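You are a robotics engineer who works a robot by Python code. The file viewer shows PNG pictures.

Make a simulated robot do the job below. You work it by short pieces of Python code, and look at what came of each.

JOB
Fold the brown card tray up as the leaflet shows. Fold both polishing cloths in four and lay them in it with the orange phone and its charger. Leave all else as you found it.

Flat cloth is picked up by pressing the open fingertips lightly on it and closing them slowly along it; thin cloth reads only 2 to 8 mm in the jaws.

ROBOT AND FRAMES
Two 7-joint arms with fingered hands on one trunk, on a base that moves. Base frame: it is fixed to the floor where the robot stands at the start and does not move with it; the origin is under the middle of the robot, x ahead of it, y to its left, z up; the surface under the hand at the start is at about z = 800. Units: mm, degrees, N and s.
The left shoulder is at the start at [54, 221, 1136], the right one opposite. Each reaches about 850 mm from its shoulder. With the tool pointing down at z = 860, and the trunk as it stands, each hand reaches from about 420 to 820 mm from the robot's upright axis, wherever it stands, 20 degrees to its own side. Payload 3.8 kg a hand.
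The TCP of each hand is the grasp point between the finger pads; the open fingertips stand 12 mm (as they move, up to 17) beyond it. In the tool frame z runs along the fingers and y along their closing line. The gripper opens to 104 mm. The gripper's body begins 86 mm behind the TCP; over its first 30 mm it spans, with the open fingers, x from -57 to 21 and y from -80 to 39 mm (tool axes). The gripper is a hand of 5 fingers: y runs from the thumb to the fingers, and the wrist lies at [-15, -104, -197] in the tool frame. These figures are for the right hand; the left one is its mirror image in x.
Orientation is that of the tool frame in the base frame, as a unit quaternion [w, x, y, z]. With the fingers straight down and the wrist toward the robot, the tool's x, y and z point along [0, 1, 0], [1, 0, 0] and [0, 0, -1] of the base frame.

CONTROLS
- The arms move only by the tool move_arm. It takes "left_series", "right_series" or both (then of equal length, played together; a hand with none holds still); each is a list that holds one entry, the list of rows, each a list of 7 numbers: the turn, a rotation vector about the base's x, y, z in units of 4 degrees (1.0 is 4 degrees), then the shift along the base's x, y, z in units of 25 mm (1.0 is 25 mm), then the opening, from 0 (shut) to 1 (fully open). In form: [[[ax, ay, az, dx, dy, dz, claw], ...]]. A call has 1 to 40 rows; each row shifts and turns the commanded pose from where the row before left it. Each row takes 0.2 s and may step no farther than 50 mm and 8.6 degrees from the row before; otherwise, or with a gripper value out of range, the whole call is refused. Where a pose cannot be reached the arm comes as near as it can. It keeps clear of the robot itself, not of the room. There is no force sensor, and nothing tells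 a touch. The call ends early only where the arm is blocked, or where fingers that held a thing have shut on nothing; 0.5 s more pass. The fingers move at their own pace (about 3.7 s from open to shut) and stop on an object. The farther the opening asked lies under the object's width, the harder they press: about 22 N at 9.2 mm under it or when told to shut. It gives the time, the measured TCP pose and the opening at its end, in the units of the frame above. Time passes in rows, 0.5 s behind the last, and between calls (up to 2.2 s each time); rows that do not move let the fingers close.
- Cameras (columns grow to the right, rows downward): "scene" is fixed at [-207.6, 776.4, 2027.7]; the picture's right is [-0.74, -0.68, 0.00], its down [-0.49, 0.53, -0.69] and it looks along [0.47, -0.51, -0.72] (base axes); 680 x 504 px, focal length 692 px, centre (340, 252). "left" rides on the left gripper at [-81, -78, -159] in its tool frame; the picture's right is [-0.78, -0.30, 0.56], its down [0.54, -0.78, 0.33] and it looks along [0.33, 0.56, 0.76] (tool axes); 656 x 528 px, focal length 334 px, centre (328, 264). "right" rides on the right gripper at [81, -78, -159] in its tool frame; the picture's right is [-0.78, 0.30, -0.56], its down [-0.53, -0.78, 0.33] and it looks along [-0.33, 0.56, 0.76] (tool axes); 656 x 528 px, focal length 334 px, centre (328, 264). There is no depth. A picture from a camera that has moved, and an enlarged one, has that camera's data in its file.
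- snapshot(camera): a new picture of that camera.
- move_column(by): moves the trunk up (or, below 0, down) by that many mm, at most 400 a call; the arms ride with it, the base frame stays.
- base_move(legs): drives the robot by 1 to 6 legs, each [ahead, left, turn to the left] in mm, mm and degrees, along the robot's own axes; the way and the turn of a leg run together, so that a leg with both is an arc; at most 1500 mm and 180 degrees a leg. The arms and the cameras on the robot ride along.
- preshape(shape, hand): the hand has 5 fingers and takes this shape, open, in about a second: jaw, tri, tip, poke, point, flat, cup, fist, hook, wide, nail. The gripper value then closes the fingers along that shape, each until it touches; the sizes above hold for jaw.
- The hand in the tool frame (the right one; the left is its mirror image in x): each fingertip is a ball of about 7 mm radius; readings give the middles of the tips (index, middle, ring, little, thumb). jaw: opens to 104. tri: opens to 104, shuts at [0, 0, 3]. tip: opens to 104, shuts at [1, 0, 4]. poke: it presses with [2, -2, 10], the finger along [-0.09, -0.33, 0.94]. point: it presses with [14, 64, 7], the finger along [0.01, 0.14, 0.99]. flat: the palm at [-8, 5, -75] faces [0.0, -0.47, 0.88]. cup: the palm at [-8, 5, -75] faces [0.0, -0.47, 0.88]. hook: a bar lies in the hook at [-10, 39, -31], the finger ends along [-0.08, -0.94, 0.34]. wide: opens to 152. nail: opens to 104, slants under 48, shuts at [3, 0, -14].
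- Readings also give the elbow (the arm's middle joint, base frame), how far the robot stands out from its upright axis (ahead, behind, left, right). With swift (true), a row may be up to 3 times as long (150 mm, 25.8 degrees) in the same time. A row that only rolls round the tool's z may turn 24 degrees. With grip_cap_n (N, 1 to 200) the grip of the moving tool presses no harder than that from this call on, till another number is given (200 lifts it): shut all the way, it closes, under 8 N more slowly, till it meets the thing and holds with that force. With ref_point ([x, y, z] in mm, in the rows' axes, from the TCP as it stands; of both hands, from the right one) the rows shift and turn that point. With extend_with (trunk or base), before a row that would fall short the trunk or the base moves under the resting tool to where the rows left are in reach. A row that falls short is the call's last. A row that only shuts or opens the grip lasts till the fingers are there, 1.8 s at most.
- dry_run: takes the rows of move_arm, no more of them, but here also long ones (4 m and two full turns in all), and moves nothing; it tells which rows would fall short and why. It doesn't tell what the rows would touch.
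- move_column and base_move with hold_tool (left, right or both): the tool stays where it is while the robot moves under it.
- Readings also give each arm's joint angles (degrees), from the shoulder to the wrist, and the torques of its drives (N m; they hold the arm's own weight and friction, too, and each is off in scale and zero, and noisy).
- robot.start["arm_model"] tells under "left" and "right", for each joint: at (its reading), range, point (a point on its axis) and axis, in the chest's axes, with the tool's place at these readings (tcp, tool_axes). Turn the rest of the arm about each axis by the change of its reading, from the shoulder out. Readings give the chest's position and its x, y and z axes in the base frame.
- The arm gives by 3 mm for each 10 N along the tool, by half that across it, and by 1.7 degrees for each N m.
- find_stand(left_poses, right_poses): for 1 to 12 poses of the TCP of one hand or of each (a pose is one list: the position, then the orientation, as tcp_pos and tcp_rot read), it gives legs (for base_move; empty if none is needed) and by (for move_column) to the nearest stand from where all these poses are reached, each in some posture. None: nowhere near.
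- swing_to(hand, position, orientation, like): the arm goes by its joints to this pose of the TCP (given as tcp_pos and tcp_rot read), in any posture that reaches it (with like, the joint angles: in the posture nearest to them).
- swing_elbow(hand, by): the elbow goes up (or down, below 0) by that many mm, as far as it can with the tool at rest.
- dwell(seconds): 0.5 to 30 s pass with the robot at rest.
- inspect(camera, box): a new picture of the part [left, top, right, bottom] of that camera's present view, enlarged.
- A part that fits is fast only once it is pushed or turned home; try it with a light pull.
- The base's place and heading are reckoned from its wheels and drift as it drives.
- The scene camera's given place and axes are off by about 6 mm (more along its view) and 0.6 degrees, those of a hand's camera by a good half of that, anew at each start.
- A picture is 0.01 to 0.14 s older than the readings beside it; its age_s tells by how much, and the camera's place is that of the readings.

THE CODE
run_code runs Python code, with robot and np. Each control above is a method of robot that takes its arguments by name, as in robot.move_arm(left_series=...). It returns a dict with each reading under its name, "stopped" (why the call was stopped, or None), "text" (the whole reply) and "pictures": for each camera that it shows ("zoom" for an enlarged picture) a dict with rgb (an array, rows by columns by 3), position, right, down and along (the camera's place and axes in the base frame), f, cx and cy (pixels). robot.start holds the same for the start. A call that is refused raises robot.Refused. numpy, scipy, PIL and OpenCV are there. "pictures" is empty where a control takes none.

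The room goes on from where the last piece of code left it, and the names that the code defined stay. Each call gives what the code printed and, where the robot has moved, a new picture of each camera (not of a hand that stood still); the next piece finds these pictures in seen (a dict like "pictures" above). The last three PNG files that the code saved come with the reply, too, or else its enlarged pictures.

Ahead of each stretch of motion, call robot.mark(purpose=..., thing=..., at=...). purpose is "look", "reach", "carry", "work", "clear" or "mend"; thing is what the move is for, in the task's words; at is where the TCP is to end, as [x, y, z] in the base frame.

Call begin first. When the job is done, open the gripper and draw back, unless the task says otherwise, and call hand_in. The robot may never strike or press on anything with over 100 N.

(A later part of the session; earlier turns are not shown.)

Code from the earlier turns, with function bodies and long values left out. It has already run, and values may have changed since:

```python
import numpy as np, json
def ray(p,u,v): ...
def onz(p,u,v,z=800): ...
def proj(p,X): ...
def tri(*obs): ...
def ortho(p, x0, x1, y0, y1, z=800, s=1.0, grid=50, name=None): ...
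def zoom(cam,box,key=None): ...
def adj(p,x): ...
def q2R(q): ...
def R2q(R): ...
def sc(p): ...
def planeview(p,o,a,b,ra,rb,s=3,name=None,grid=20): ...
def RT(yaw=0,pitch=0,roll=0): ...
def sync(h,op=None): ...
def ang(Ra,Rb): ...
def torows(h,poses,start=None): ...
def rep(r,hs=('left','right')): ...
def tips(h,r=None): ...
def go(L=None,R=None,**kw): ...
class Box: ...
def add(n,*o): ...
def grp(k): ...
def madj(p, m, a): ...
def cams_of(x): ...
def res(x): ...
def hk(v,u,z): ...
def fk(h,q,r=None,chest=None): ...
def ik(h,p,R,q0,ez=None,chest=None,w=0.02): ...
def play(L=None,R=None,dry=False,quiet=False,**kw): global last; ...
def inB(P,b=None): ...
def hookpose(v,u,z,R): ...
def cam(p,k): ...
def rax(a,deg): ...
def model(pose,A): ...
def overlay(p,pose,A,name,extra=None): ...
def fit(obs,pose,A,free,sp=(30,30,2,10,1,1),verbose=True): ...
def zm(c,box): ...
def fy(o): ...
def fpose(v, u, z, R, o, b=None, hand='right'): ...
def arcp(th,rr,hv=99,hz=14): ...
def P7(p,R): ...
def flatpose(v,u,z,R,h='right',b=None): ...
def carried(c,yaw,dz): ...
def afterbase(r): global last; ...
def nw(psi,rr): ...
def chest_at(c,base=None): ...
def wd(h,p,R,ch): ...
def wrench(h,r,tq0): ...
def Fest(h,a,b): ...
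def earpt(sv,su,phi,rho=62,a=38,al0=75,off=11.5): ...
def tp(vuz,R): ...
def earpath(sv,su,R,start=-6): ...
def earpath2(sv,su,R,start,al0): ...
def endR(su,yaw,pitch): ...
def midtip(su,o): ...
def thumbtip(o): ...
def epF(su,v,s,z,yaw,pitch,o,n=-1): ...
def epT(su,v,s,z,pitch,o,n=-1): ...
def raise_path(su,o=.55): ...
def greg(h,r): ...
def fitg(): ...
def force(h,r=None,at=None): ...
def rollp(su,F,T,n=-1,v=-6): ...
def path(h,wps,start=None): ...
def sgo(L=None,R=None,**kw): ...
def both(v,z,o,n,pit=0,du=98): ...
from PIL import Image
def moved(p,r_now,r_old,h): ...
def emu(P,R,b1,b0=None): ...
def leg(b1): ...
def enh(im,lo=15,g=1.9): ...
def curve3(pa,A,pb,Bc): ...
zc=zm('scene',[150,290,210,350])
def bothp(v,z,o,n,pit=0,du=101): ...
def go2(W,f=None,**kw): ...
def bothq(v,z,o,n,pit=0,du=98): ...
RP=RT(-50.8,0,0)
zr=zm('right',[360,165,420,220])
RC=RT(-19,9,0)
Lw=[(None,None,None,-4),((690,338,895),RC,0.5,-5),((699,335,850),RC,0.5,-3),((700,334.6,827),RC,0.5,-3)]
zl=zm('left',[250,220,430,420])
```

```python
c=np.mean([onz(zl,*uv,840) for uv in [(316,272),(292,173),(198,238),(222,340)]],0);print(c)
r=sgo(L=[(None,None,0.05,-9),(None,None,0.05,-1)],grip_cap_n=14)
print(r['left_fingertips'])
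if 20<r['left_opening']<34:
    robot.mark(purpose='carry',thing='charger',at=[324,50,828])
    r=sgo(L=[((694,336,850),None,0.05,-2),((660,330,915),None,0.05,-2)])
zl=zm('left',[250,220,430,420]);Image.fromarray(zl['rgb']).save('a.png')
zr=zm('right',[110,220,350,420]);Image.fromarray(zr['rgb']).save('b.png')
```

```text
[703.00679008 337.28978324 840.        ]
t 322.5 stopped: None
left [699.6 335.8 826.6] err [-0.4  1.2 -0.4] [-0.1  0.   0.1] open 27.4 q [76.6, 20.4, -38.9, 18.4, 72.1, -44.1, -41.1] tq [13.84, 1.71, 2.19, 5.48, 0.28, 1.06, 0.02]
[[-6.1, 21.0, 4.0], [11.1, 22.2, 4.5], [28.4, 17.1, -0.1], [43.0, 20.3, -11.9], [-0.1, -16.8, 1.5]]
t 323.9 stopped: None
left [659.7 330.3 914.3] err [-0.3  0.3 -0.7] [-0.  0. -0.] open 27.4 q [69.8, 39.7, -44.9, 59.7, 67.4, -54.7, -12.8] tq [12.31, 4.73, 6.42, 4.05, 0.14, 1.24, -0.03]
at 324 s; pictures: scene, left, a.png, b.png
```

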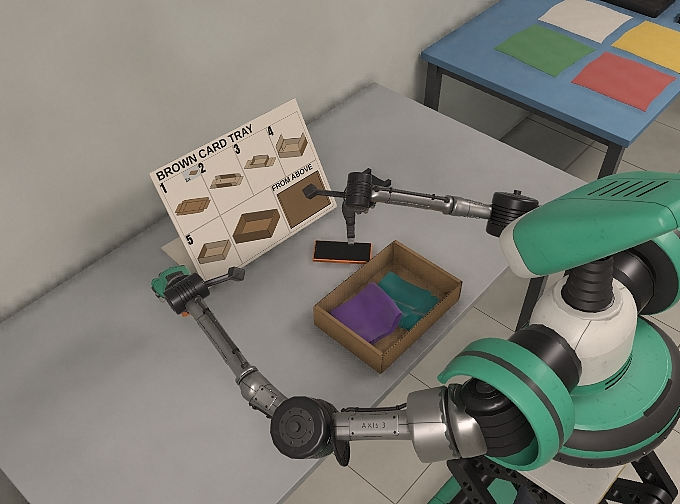

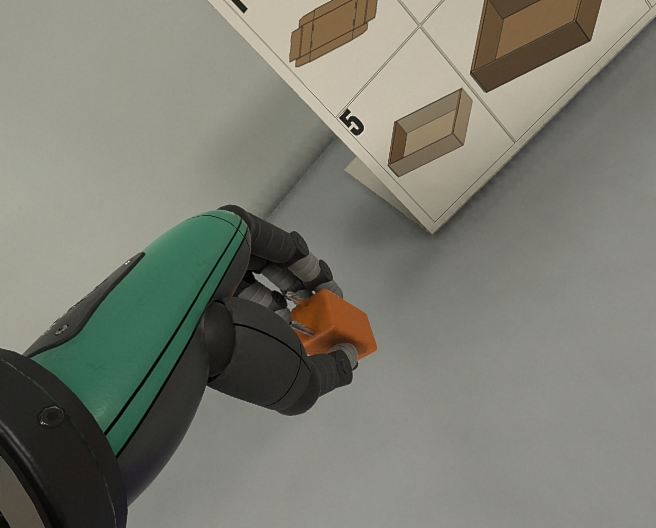

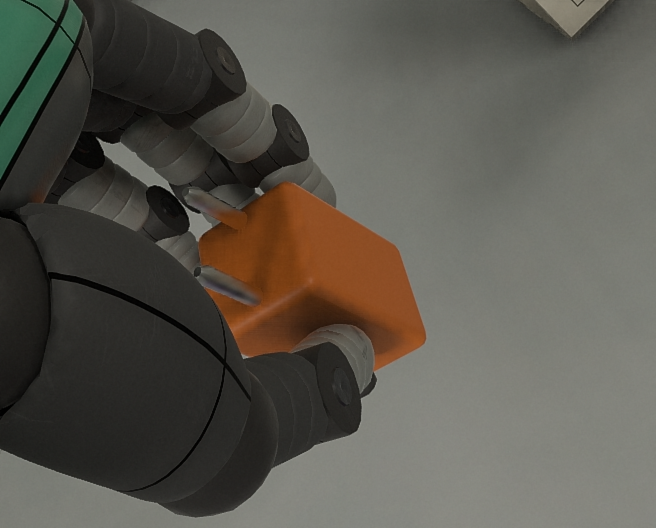

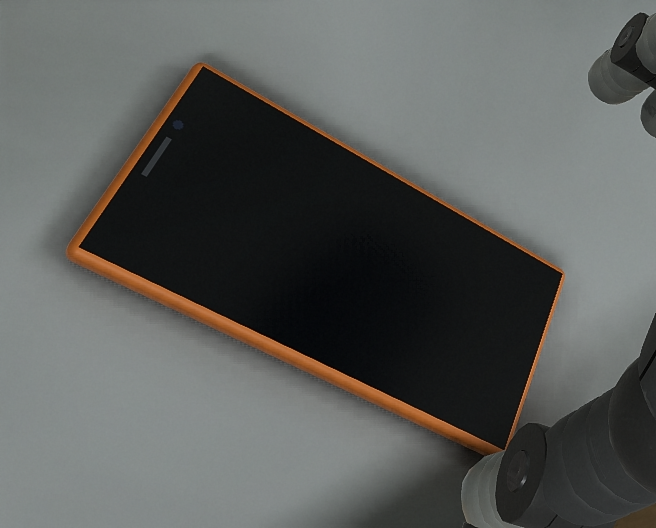

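```python
RD=RT(-89.3,6,-3)
r=sgo(L=[((480,175,925),RT(-58,8,-1),0.05,-6),((332,54,912),RD,0.05,-5),((326,49,872),RD,0.05,-2)])
zl=zm('left',[230,180,560,480]);Image.fromarray(enh(zl['rgb'],10,1.6)).save('a.png')
z=zm('scene',[300,255,460,385]);Image.fromarray(z['rgb']).save('b.png')
print(r['left_opening'])
```

```text
t 327.0 stopped: None
left [324.9  49.7 871.1] err [-1.1  0.7 -0.9] [ 0.1  0.1 -0.1] open 26.4 q [49.4, 45.1, -51.7, 117.4, 85.9, -68.4, -32.7] tq [8.34, 1.97, 7.03, 3.95, 0.25, 1.18, 0.06]
26.4
at 327 s; pictures: scene, left, a.png, b.png
```

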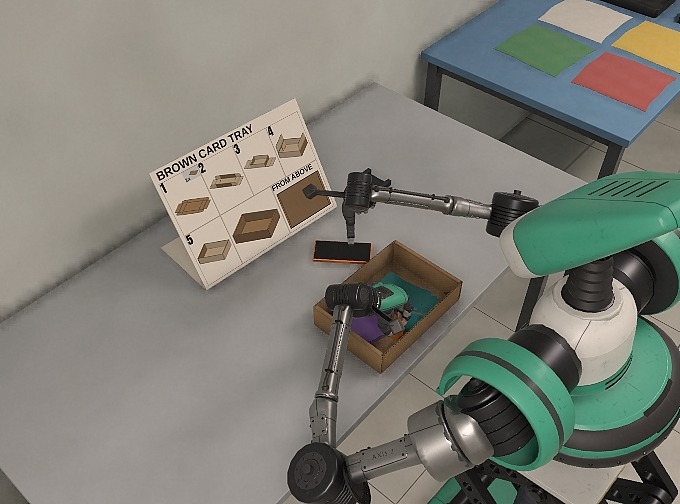

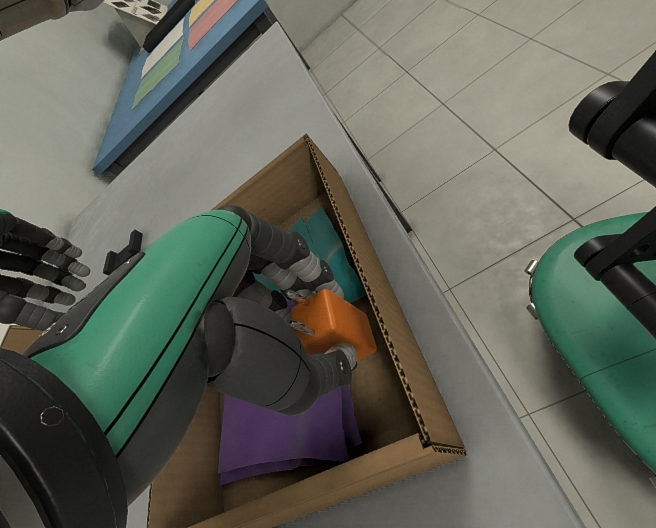

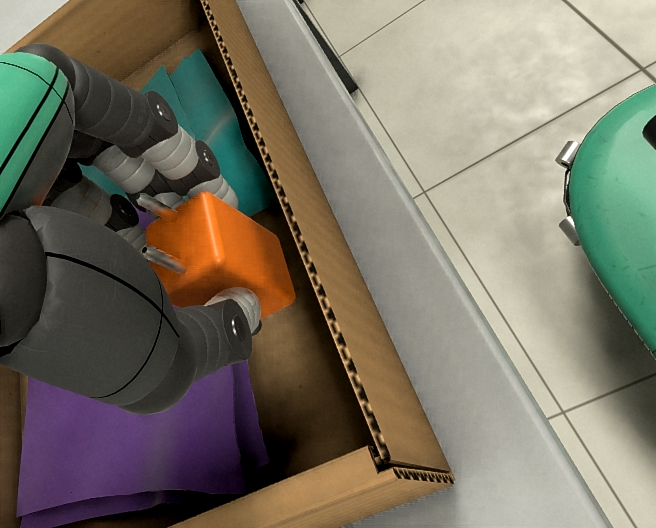

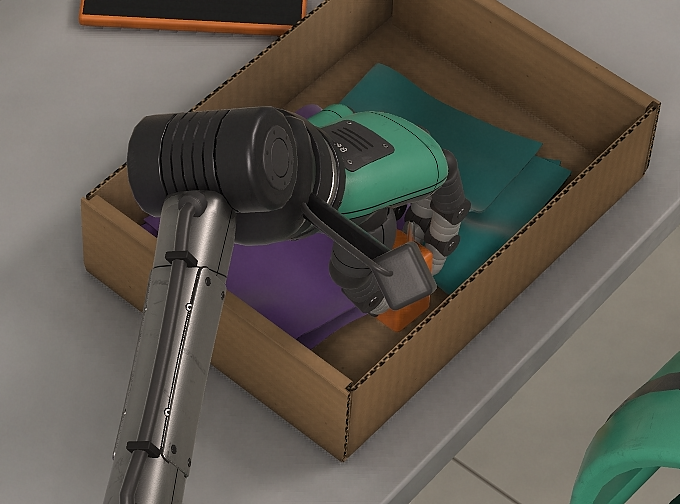

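```python
print('wall',onz(zl,376,430,860),onz(zl,300,245,860),'left wall inner top',onz(zl,300,475,860))
print('purple edge',onz(zl,248,365,806),onz(zl,269,460,806))
print('charger top',[onz(zl,*uv,884).round(1)[:2].tolist() for uv in [(218,257),(205,193),(146,228)]])
zr=zm('right',[110,220,350,420])
for q in (802,806,810):
    C=np.array([onz(zr,*uv,q) for uv in [(79,247),(203,67),(562,273),(505,448)]]);print(q,C[:,:2].round(1).tolist(),C.mean(0).round(1),np.linalg.norm(C[0]-C[1]).round(1),np.linalg.norm(C[1]-C[2]).round(1))
zs=zm('scene',[305,230,380,275]);Image.fromarray(zs['rgb']).save('a.png')
```

```text
wall [298.57324277 110.71382068 860.        ] [300.24767134  53.45358793 860.        ] left wall inner top [322.78645758 114.11485154 860.        ]
purple edge [354.93178787  61.68318563 806.        ] [356.74755462  96.90274513 806.        ]
charger top [[318.1, 57.3], [316.6, 34.3], [341.0, 34.5]]
802 [[632.5, -11.6], [672.9, -59.5], [568.7, -148.2], [528.0, -100.7]] [600.5 -80.  802. ] 62.7 136.9
806 [[631.8, -10.9], [671.6, -58.1], [568.9, -145.4], [528.9, -98.7]] [600.3 -78.3 806. ] 61.7 134.8
810 [[631.1, -10.3], [670.3, -56.7], [569.2, -142.7], [529.8, -96.7]] [600.1 -76.6 810. ] 60.8 132.7
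at 327 s; pictures: a.png
```

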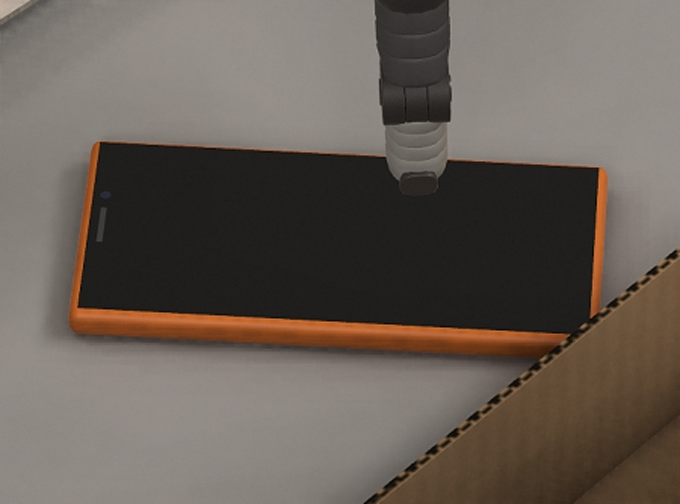

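```python
r=sgo(L=[((326.5,49,840),RD,0.05,-3),((326.5,49,830),RD,0.05,-3)])
print(force('left'),tips('left'))
zl=zm('left',[230,180,560,480]);Image.fromarray(enh(zl['rgb'],10,1.6)).save('a.png')
```

```text
t 328.4 stopped: None
left [325.8  49.6 830.9] err [-0.7  0.6  0.9] [-0.1  0.  -0.1] open 26.4 q [45.8, 44.5, -53.6, 114.4, 83.5, -65.0, -36.9] tq [7.04, 2.95, 6.12, 3.78, 0.1, 0.98, 0.0]
[ 1.  -0.4 -1.6] [[319.9  28.2 829.5]
 [337.   27.2 828.2]
 [354.5  32.9 831.3]
 [369.2  32.2 842.8]
 [325.3  66.1 827.6]]
at 328 s; pictures: scene, left, a.png
```

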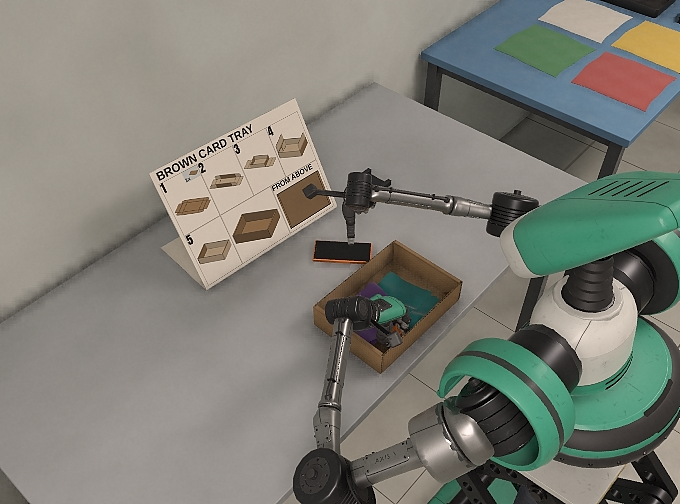

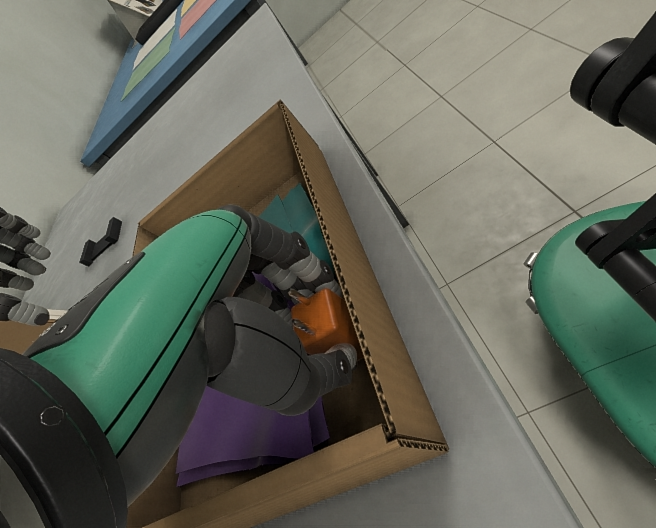

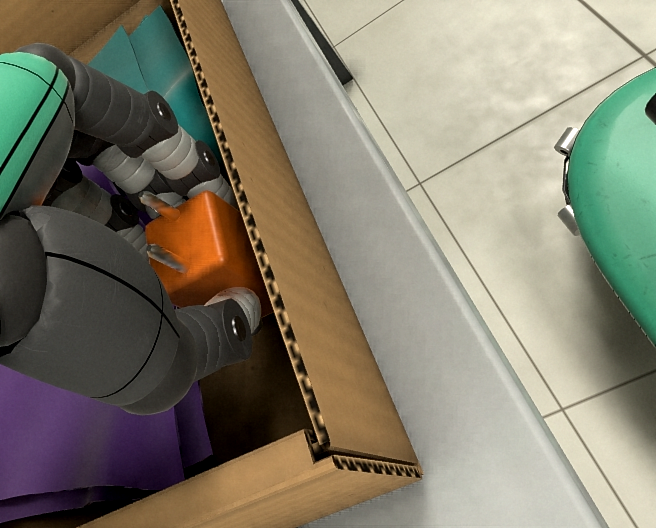

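```python
robot.mark(purpose='clear',thing='charger',at=[370,300,980])
r=sgo(L=[(None,None,0.39,-4),((327,49,860),None,0.39,-3),((329,50,905),None,0.39,-2)],grip_cap_n=200)
robot.mark(purpose='reach',thing='orange phone',at=[602.7,-77.5,807])
RP=RT(-49.6,1,0)
r=sgo(L=[((350,130,950),RT(-70,6,-2),0.5,-3),((390,320,980),RT(-30,8,0),0.8,-6)],R=[((600,-79,850),RP,0.83,-3),((602.3,-78.5,818),RP,0.83,-3),((602.3,-78.5,806.5),RP,0.83,-3)])
print(force('right'),tips('right'))
zr=zm('right',[130,180,430,460]);Image.fromarray(zr['rgb']).save('b.png')
z=zm('scene',[300,225,480,385]);Image.fromarray(z['rgb']).save('a.png')
```

```text
t 331.3 stopped: None
left [328.2  51.3 905.4] err [-0.8  1.3  0.4] [0.1 0.  0.1] open 40.6 q [53.0, 45.1, -50.2, 118.3, 88.7, -71.2, -30.1] tq [8.55, 1.89, 6.34, 3.35, 0.31, 0.91, 0.05]
t 333.7 stopped: None
left [389.5 321.6 979.9] err [-0.5  1.6 -0.1] [ 0.2 -0.   0. ] open 82.6 q [41.5, 103.3, -36.1, 126.7, 99.5, -36.9, -2.6] tq [4.41, 9.76, 7.54, -0.33, -0.06, 1.24, 0.06]
right [603.  -76.3 808.1] err [0.7 2.2 1.6] [ 0.1  0.  -0.2] open 86.4 q [68.9, 4.2, -60.8, 52.0, 13.4, -90.4, 89.3] tq [17.37, -1.09, 4.32, 3.73, -0.61, 0.04, 0.04]
[ 0.5 -0.4 -2.3] [[ 639.6 -110.6  804.4]
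 [ 627.2 -121.4  805.5]
 [ 614.  -133.1  808. ]
 [ 602.7 -142.9  824.7]
 [ 570.8  -37.5  804.1]]
at 334 s; pictures: scene, right, left, b.png, a.png
```

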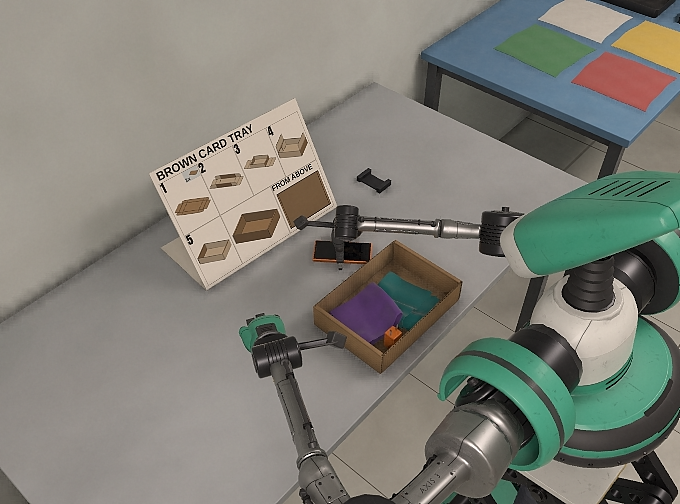

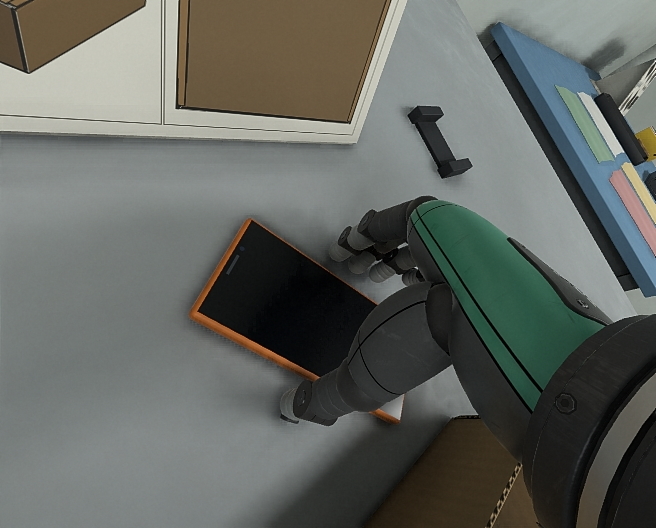

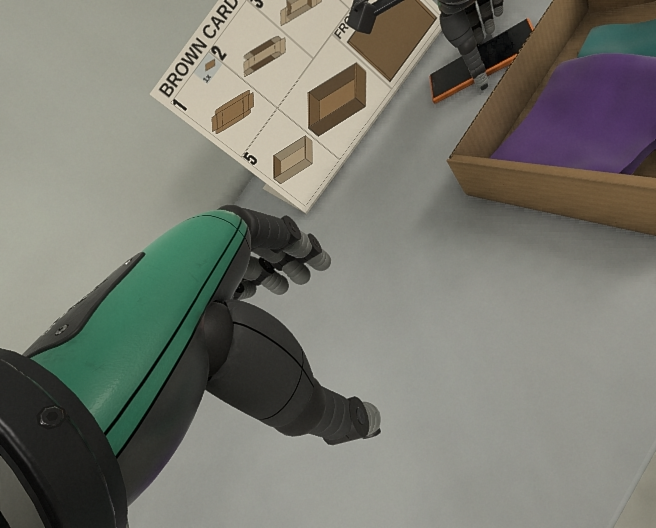

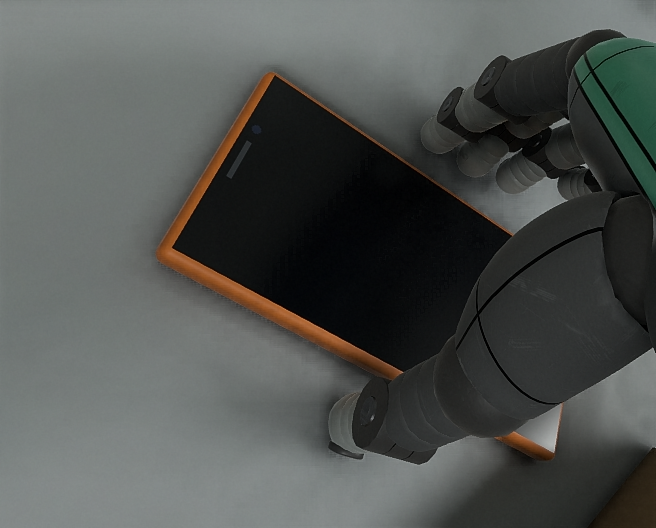

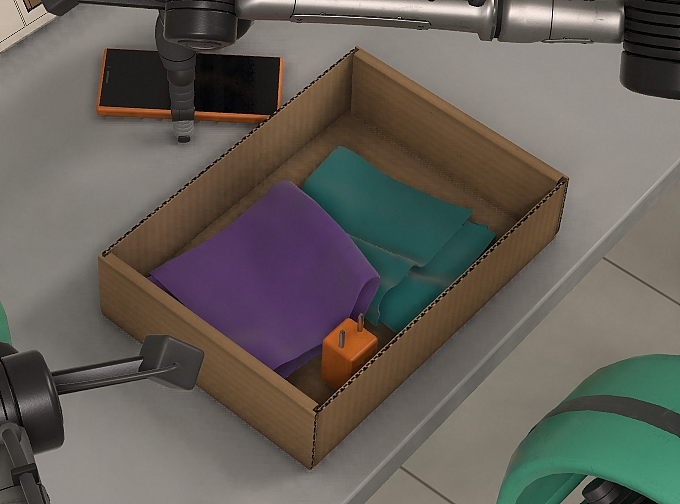

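```python
r=sgo(R=[((602.3,-78.5,806),None,0.45,-7),(None,None,0.45,-1)],grip_cap_n=16)
print(force('right'),r['right_fingertips'])
if 58<r['right_opening']<72:
    robot.mark(purpose='carry',thing='orange phone',at=[400,-12,836])
    r=sgo(R=[((602.3,-78.5,814),None,0.45,-2),((602.3,-78.5,834),None,0.45,-2)])
    print(force('right'),r['right_fingertips'])
zr=zm('right',[130,180,430,460]);Image.fromarray(zr['rgb']).save('b.png')
z=zm('scene',[295,215,395,290]);Image.fromarray(z['rgb']).save('a.png')
```

```text
t 335.7 stopped: None
right [602.7 -76.2 809.2] err [0.4 2.3 3.2] [ 0.4  0.3 -0.2] open 63.8 q [68.9, 4.4, -60.6, 52.2, 13.8, -90.4, 89.0] tq [15.95, -0.72, 3.44, 3.41, -0.73, -0.06, -0.03]
[ 0.6 -1.1 -4.2] [[6.4, 39.3, 4.2], [-11.1, 40.8, 4.4], [-26.7, 40.2, 0.5], [-43.3, 36.9, -11.2], [0.9, -37.3, 2.5]]
t 336.9 stopped: None
right [603.2 -76.7 835. ] err [0.9 1.8 1. ] [ 0.1  0.  -0.1] open 63.4 q [71.1, 5.8, -61.4, 55.4, 15.8, -93.7, 88.8] tq [19.52, -1.21, 5.24, 4.2, -0.84, 0.06, -0.04]
[-0.1 -0.3  1.1] [[4.9, 40.3, 4.0], [-11.1, 40.8, 4.4], [-28.0, 40.2, 0.0], [-43.3, 36.9, -11.2], [-0.3, -37.6, 3.5]]
at 337 s; pictures: scene, right, b.png, a.png
```

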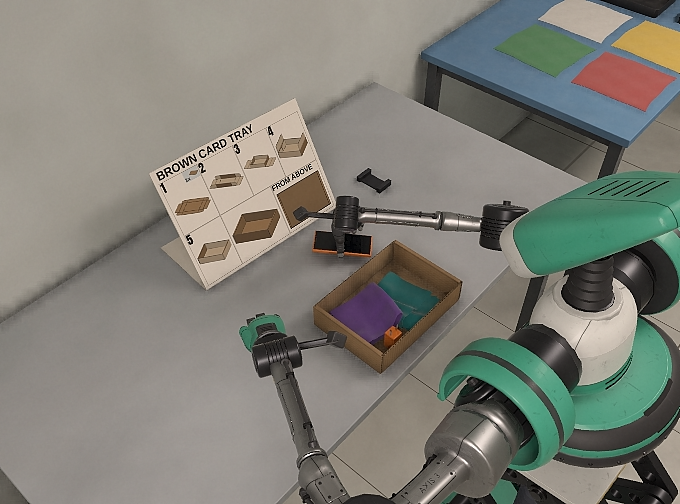

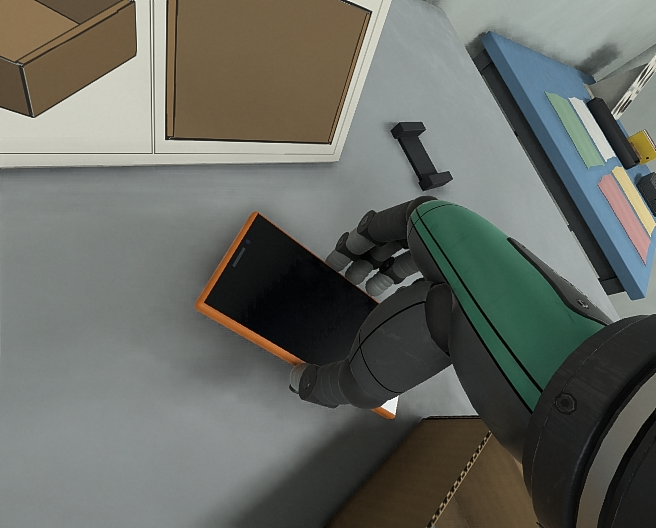

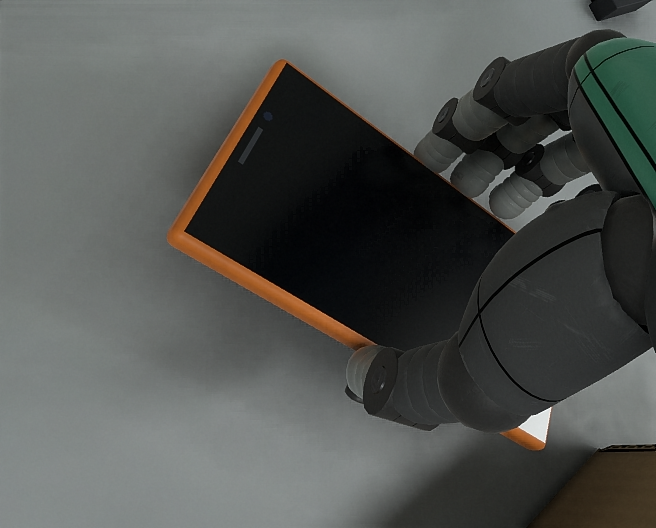

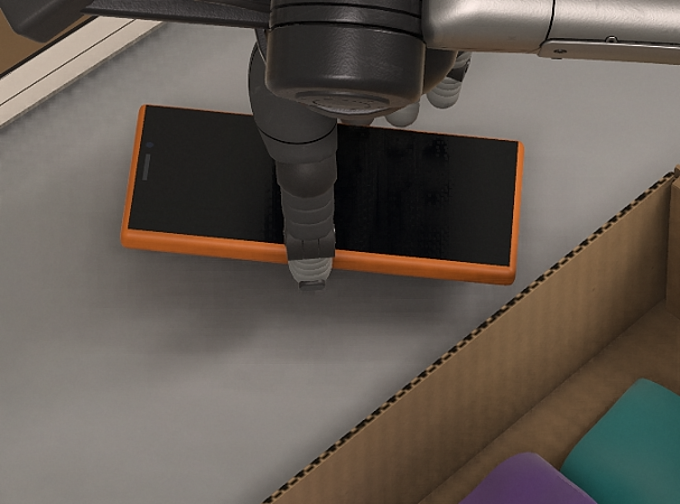

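```python
RQ=RT(0.7,1,0)
r=sgo(R=[((598,-76,893),RT(-44,1,0),0.45,-3),((490,-25,900),RT(-20,1,0),0.45,-5),((398,14,888),RQ,0.45,-5),((394,10,870),RQ,0.45,-2),((394,-5,846),RQ,0.45,-4)])
print(force('right'),tips('right'))
zr=zm('right',[60,150,460,510]);Image.fromarray(enh(zr['rgb'],10,1.6)).save('b.png')
z=zm('scene',[310,235,470,375]);Image.fromarray(enh(z['rgb'],10,1.6)).save('a.png')
zl=zm('left',[440,0,656,200]);Image.fromarray(enh(zl['rgb'],10,1.6)).save('c.png')
```

```text
t 341.2 stopped: None
right [395.1  -3.6 847.1] err [1.1 1.4 1.1] [0.2 0.1 0.1] open 60.5 q [55.7, 31.5, -68.4, 120.3, 20.6, -93.1, 71.4] tq [13.13, -0.47, 7.18, 3.94, -0.84, 0.32, 0.07]
[ 0.2 -0.1  1.4] [[435.4   3.  843.4]
 [436.1 -14.1 843.3]
 [433.  -31.6 847.8]
 [430.6 -45.2 859.3]
 [358.5  -3.  844.1]]
at 341 s; pictures: scene, right, b.png, a.png, c.png
```

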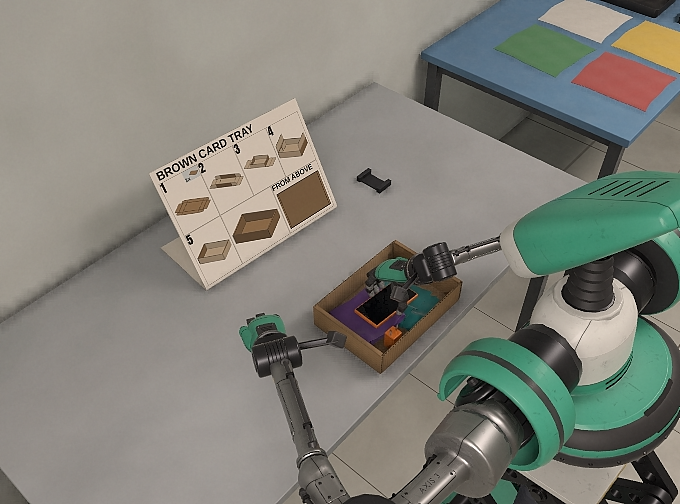

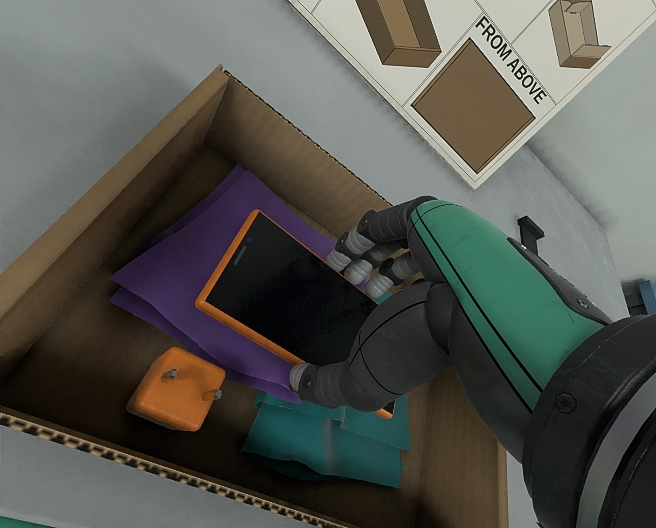

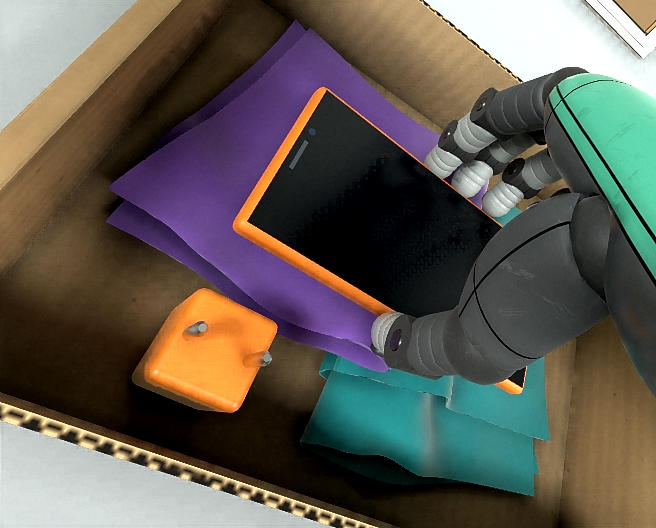

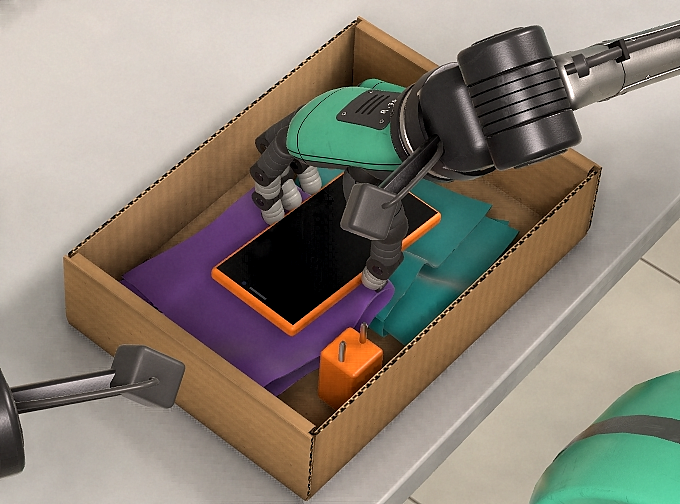

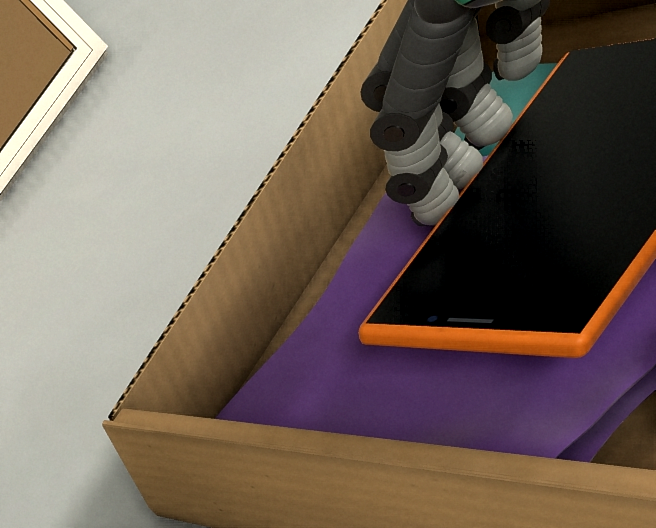

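```python
for zz in (835,830,826):
    r=sgo(R=[((394,-4,zz),RQ,0.45,-3 if zz==835 else -1)])
    f=force('right');print(f,r['right_tcp_pos'][2]-zz)
    if f[2]<-0.8 or r['right_tcp_pos'][2]-zz>2.3: break
zl=zm('left',[440,0,656,200]);Image.fromarray(enh(zl['rgb'],10,1.6)).save('c.png')
```

```text
t 342.3 stopped: None
right [395.   -2.4 836. ] err [1.  1.6 1. ] [0.2 0.1 0.1] open 59.8 q [54.8, 31.4, -69.1, 119.3, 19.3, -91.8, 71.7] tq [12.53, -0.22, 6.83, 3.88, -0.87, 0.44, 0.05]
[ 1.   0.4 -0. ] 1.0
t 342.8 stopped: None
right [394.9  -3.4 830.9] err [0.9 0.6 0.9] [0.2 0.1 0.1] open 59.8 q [55.4, 31.9, -70.4, 119.2, 19.4, -91.0, 72.6] tq [12.04, 0.02, 6.61, 4.5, -0.74, 0.33, 0.01]
[-0.7 -0.1  0.7] 0.8999999999999773
t 343.3 stopped: None
right [395.2  -3.  828.8] err [1.2 1.  2.8] [ 0.2 -0.1  0.1] open 59.8 q [55.2, 31.9, -70.5, 118.9, 19.0, -90.6, 72.6] tq [10.46, -0.29, 5.04, 3.38, -0.27, 0.24, 0.0]
[-0.3  0.8 -4.1] 2.7999999999999545
at 343 s; pictures: scene, right, c.png
```

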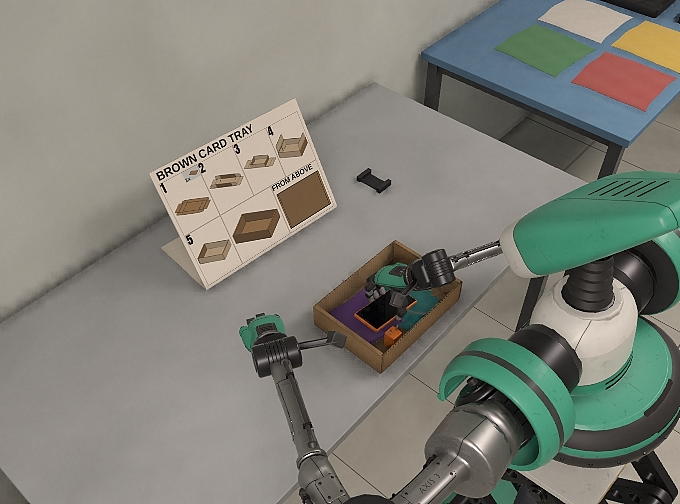

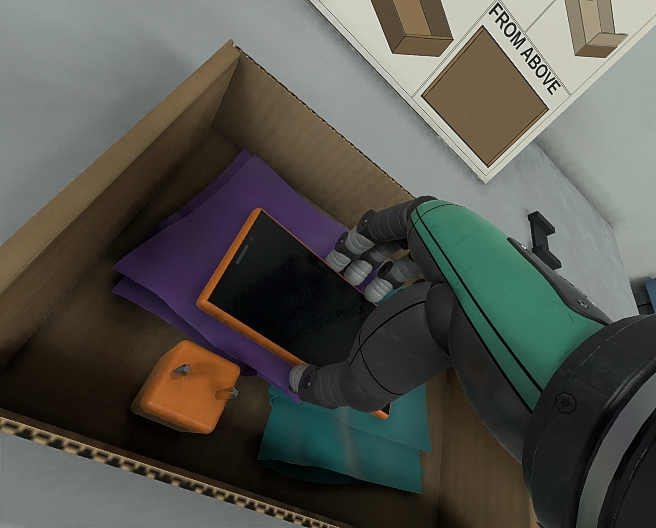

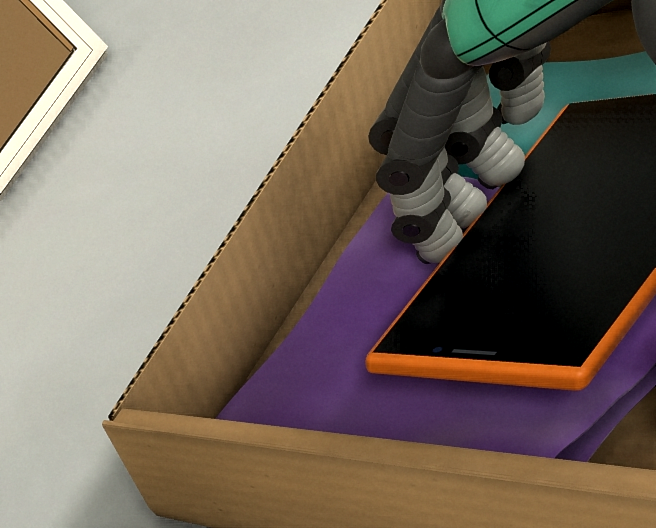

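```python
robot.mark(purpose='clear',thing='orange phone',at=[390,-260,985])
r=sgo(R=[((394,-4,829.5),None,0.56,-1),((394,-4,831),None,0.75,-4),((394,-4,865),None,0.77,-3),((394,-10,910),None,0.8,-2),((392,-110,960),RT(12,5,0),0.9,-3),((400,-250,985),RT(25,8,0),1.0,-4)],grip_cap_n=200)
z=zm('scene',[300,225,480,385]);Image.fromarray(enh(z['rgb'],10,1.5)).save('a.png')
```

```text
t 347.8 stopped: None
right [ 400.5 -249.3  986.1] err [0.5 0.7 1.1] [ 0.1 -0.   0.2] open 101.3 q [46.9, 94.1, -36.5, 129.7, 82.2, -45.9, 16.9] tq [7.42, 7.02, 7.49, -0.74, -0.25, 0.75, 0.07]
at 348 s; pictures: scene, right, a.png
```

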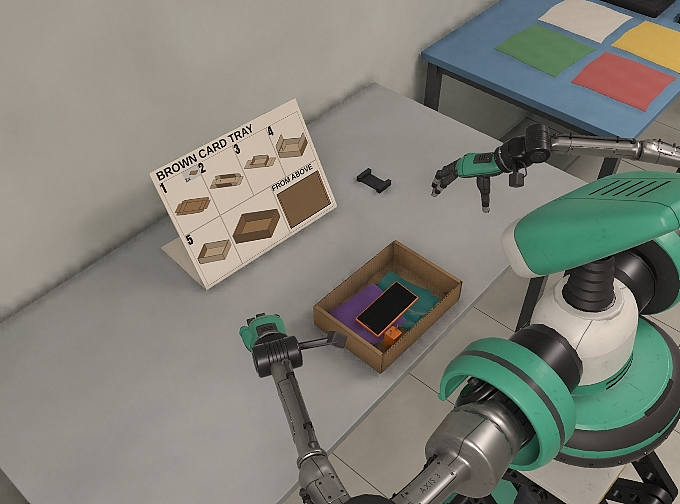

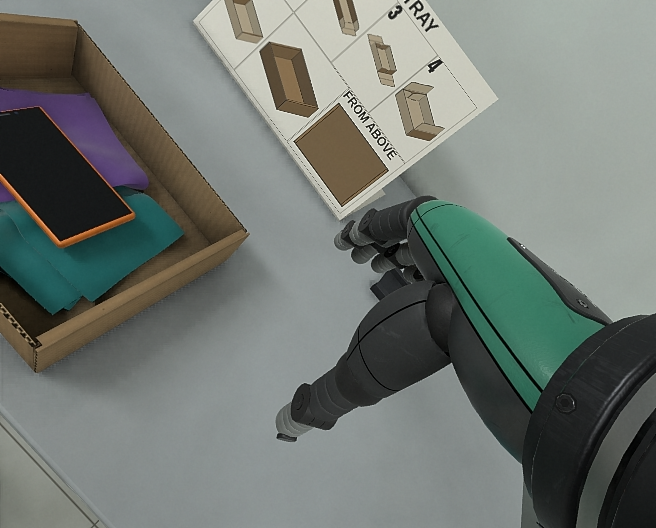

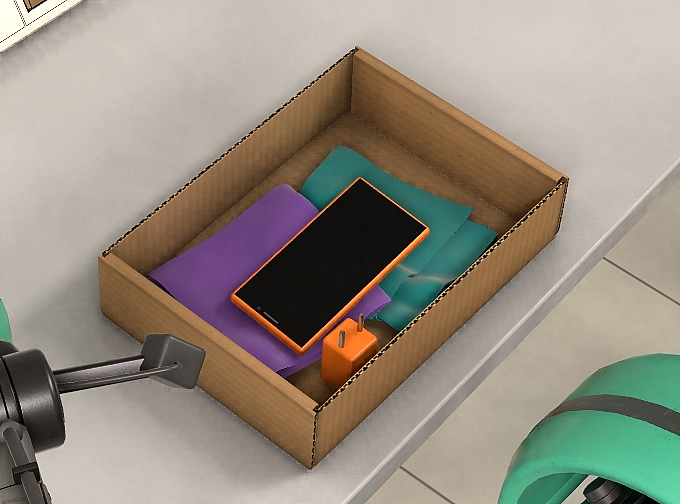

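```python
zr=zm('right',[0,130,260,380]);Image.fromarray(enh(zr['rgb'],10,1.9)).save('b.png')
pr=cam(seen['right'],'right')
print('phone right end',tri((z,361,180),(pr,133,213)),tri((z,426,228),(pr,60,241)),'left far',tri((z,234,293),(pr,41,107)))
s0=robot.start['pictures']['scene']['rgb'];s1=robot.snapshot(camera='scene')['pictures']['scene']['rgb']
Image.fromarray(np.concatenate([s0,s1],1)).save('c.png')
```

```text
phone right end (array([424.7, -75.8, 830.3]), [3.1, 3.1]) (array([363.5, -76.3, 824.4]), [2.5, 2.5]) left far (array([425. ,  59.5, 820.1]), [1.6, 1.6])
at 348 s; pictures: b.png, c.png
```

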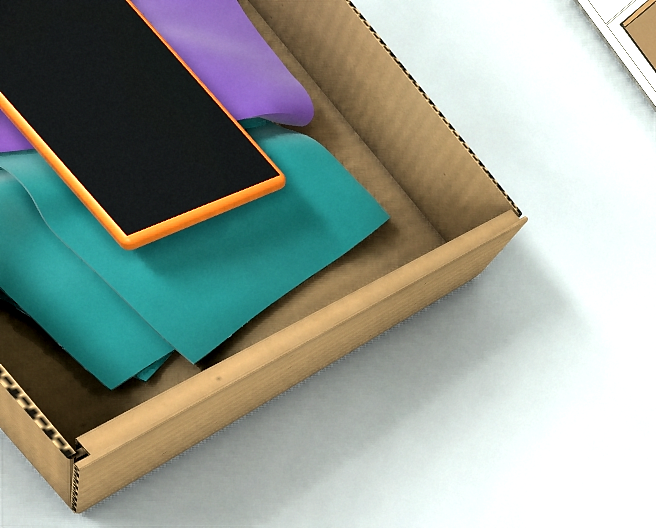

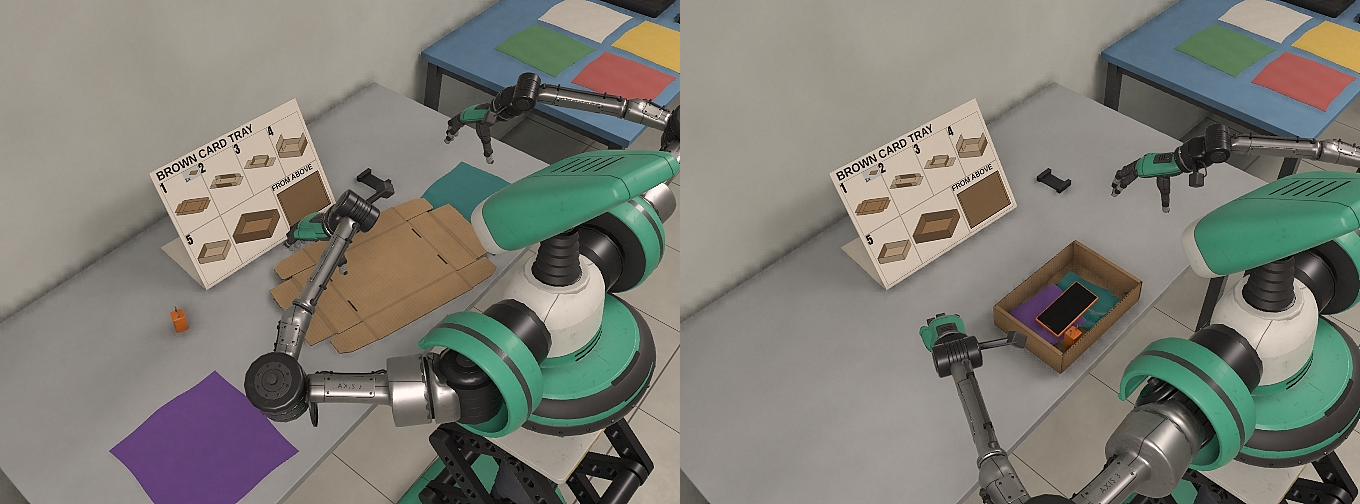

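```python
zr=zm('right',[30,270,120,335]);Image.fromarray(enh(zr['rgb'],8,3)).save('a.png')
zr2=zm('right',[110,180,210,280]);Image.fromarray(enh(zr2['rgb'],8,3)).save('b.png')
z=zm('scene',[375,260,465,335]);Image.fromarray(enh(z['rgb'],10,2)).save('c.png')
```

```text
at 348 s; pictures: a.png, b.png, c.png
```

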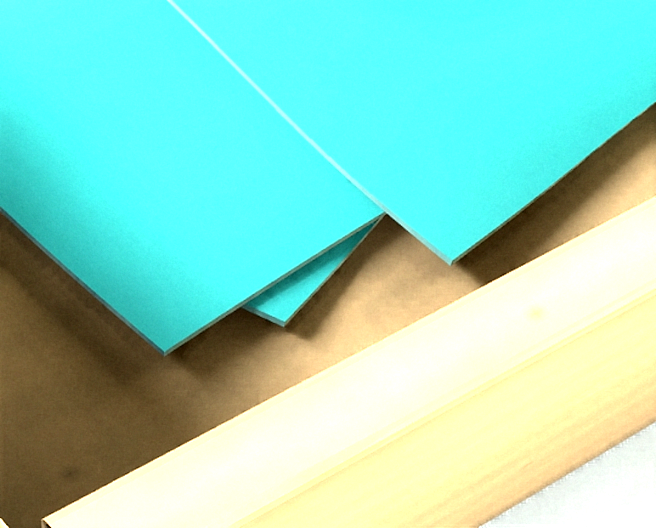

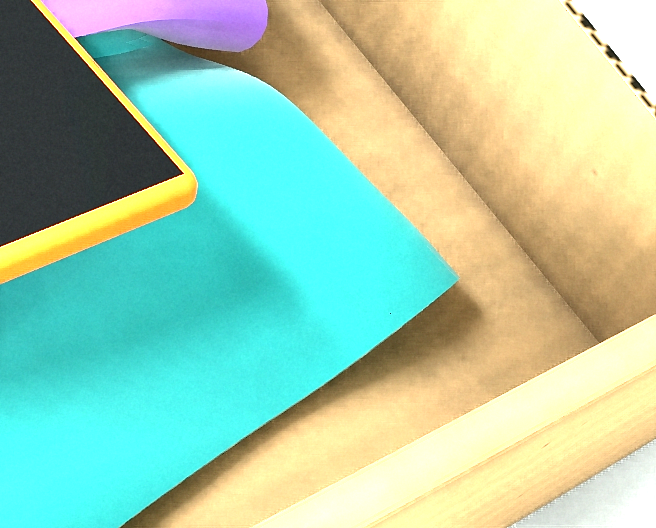

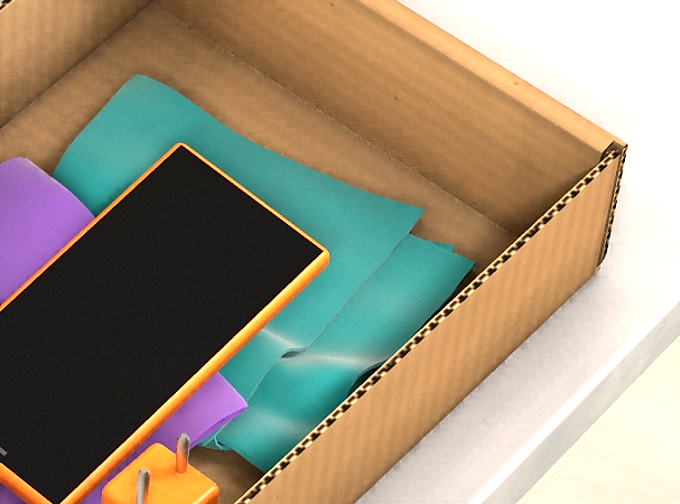

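Request:
hand_in()

```text
Handed in.
```

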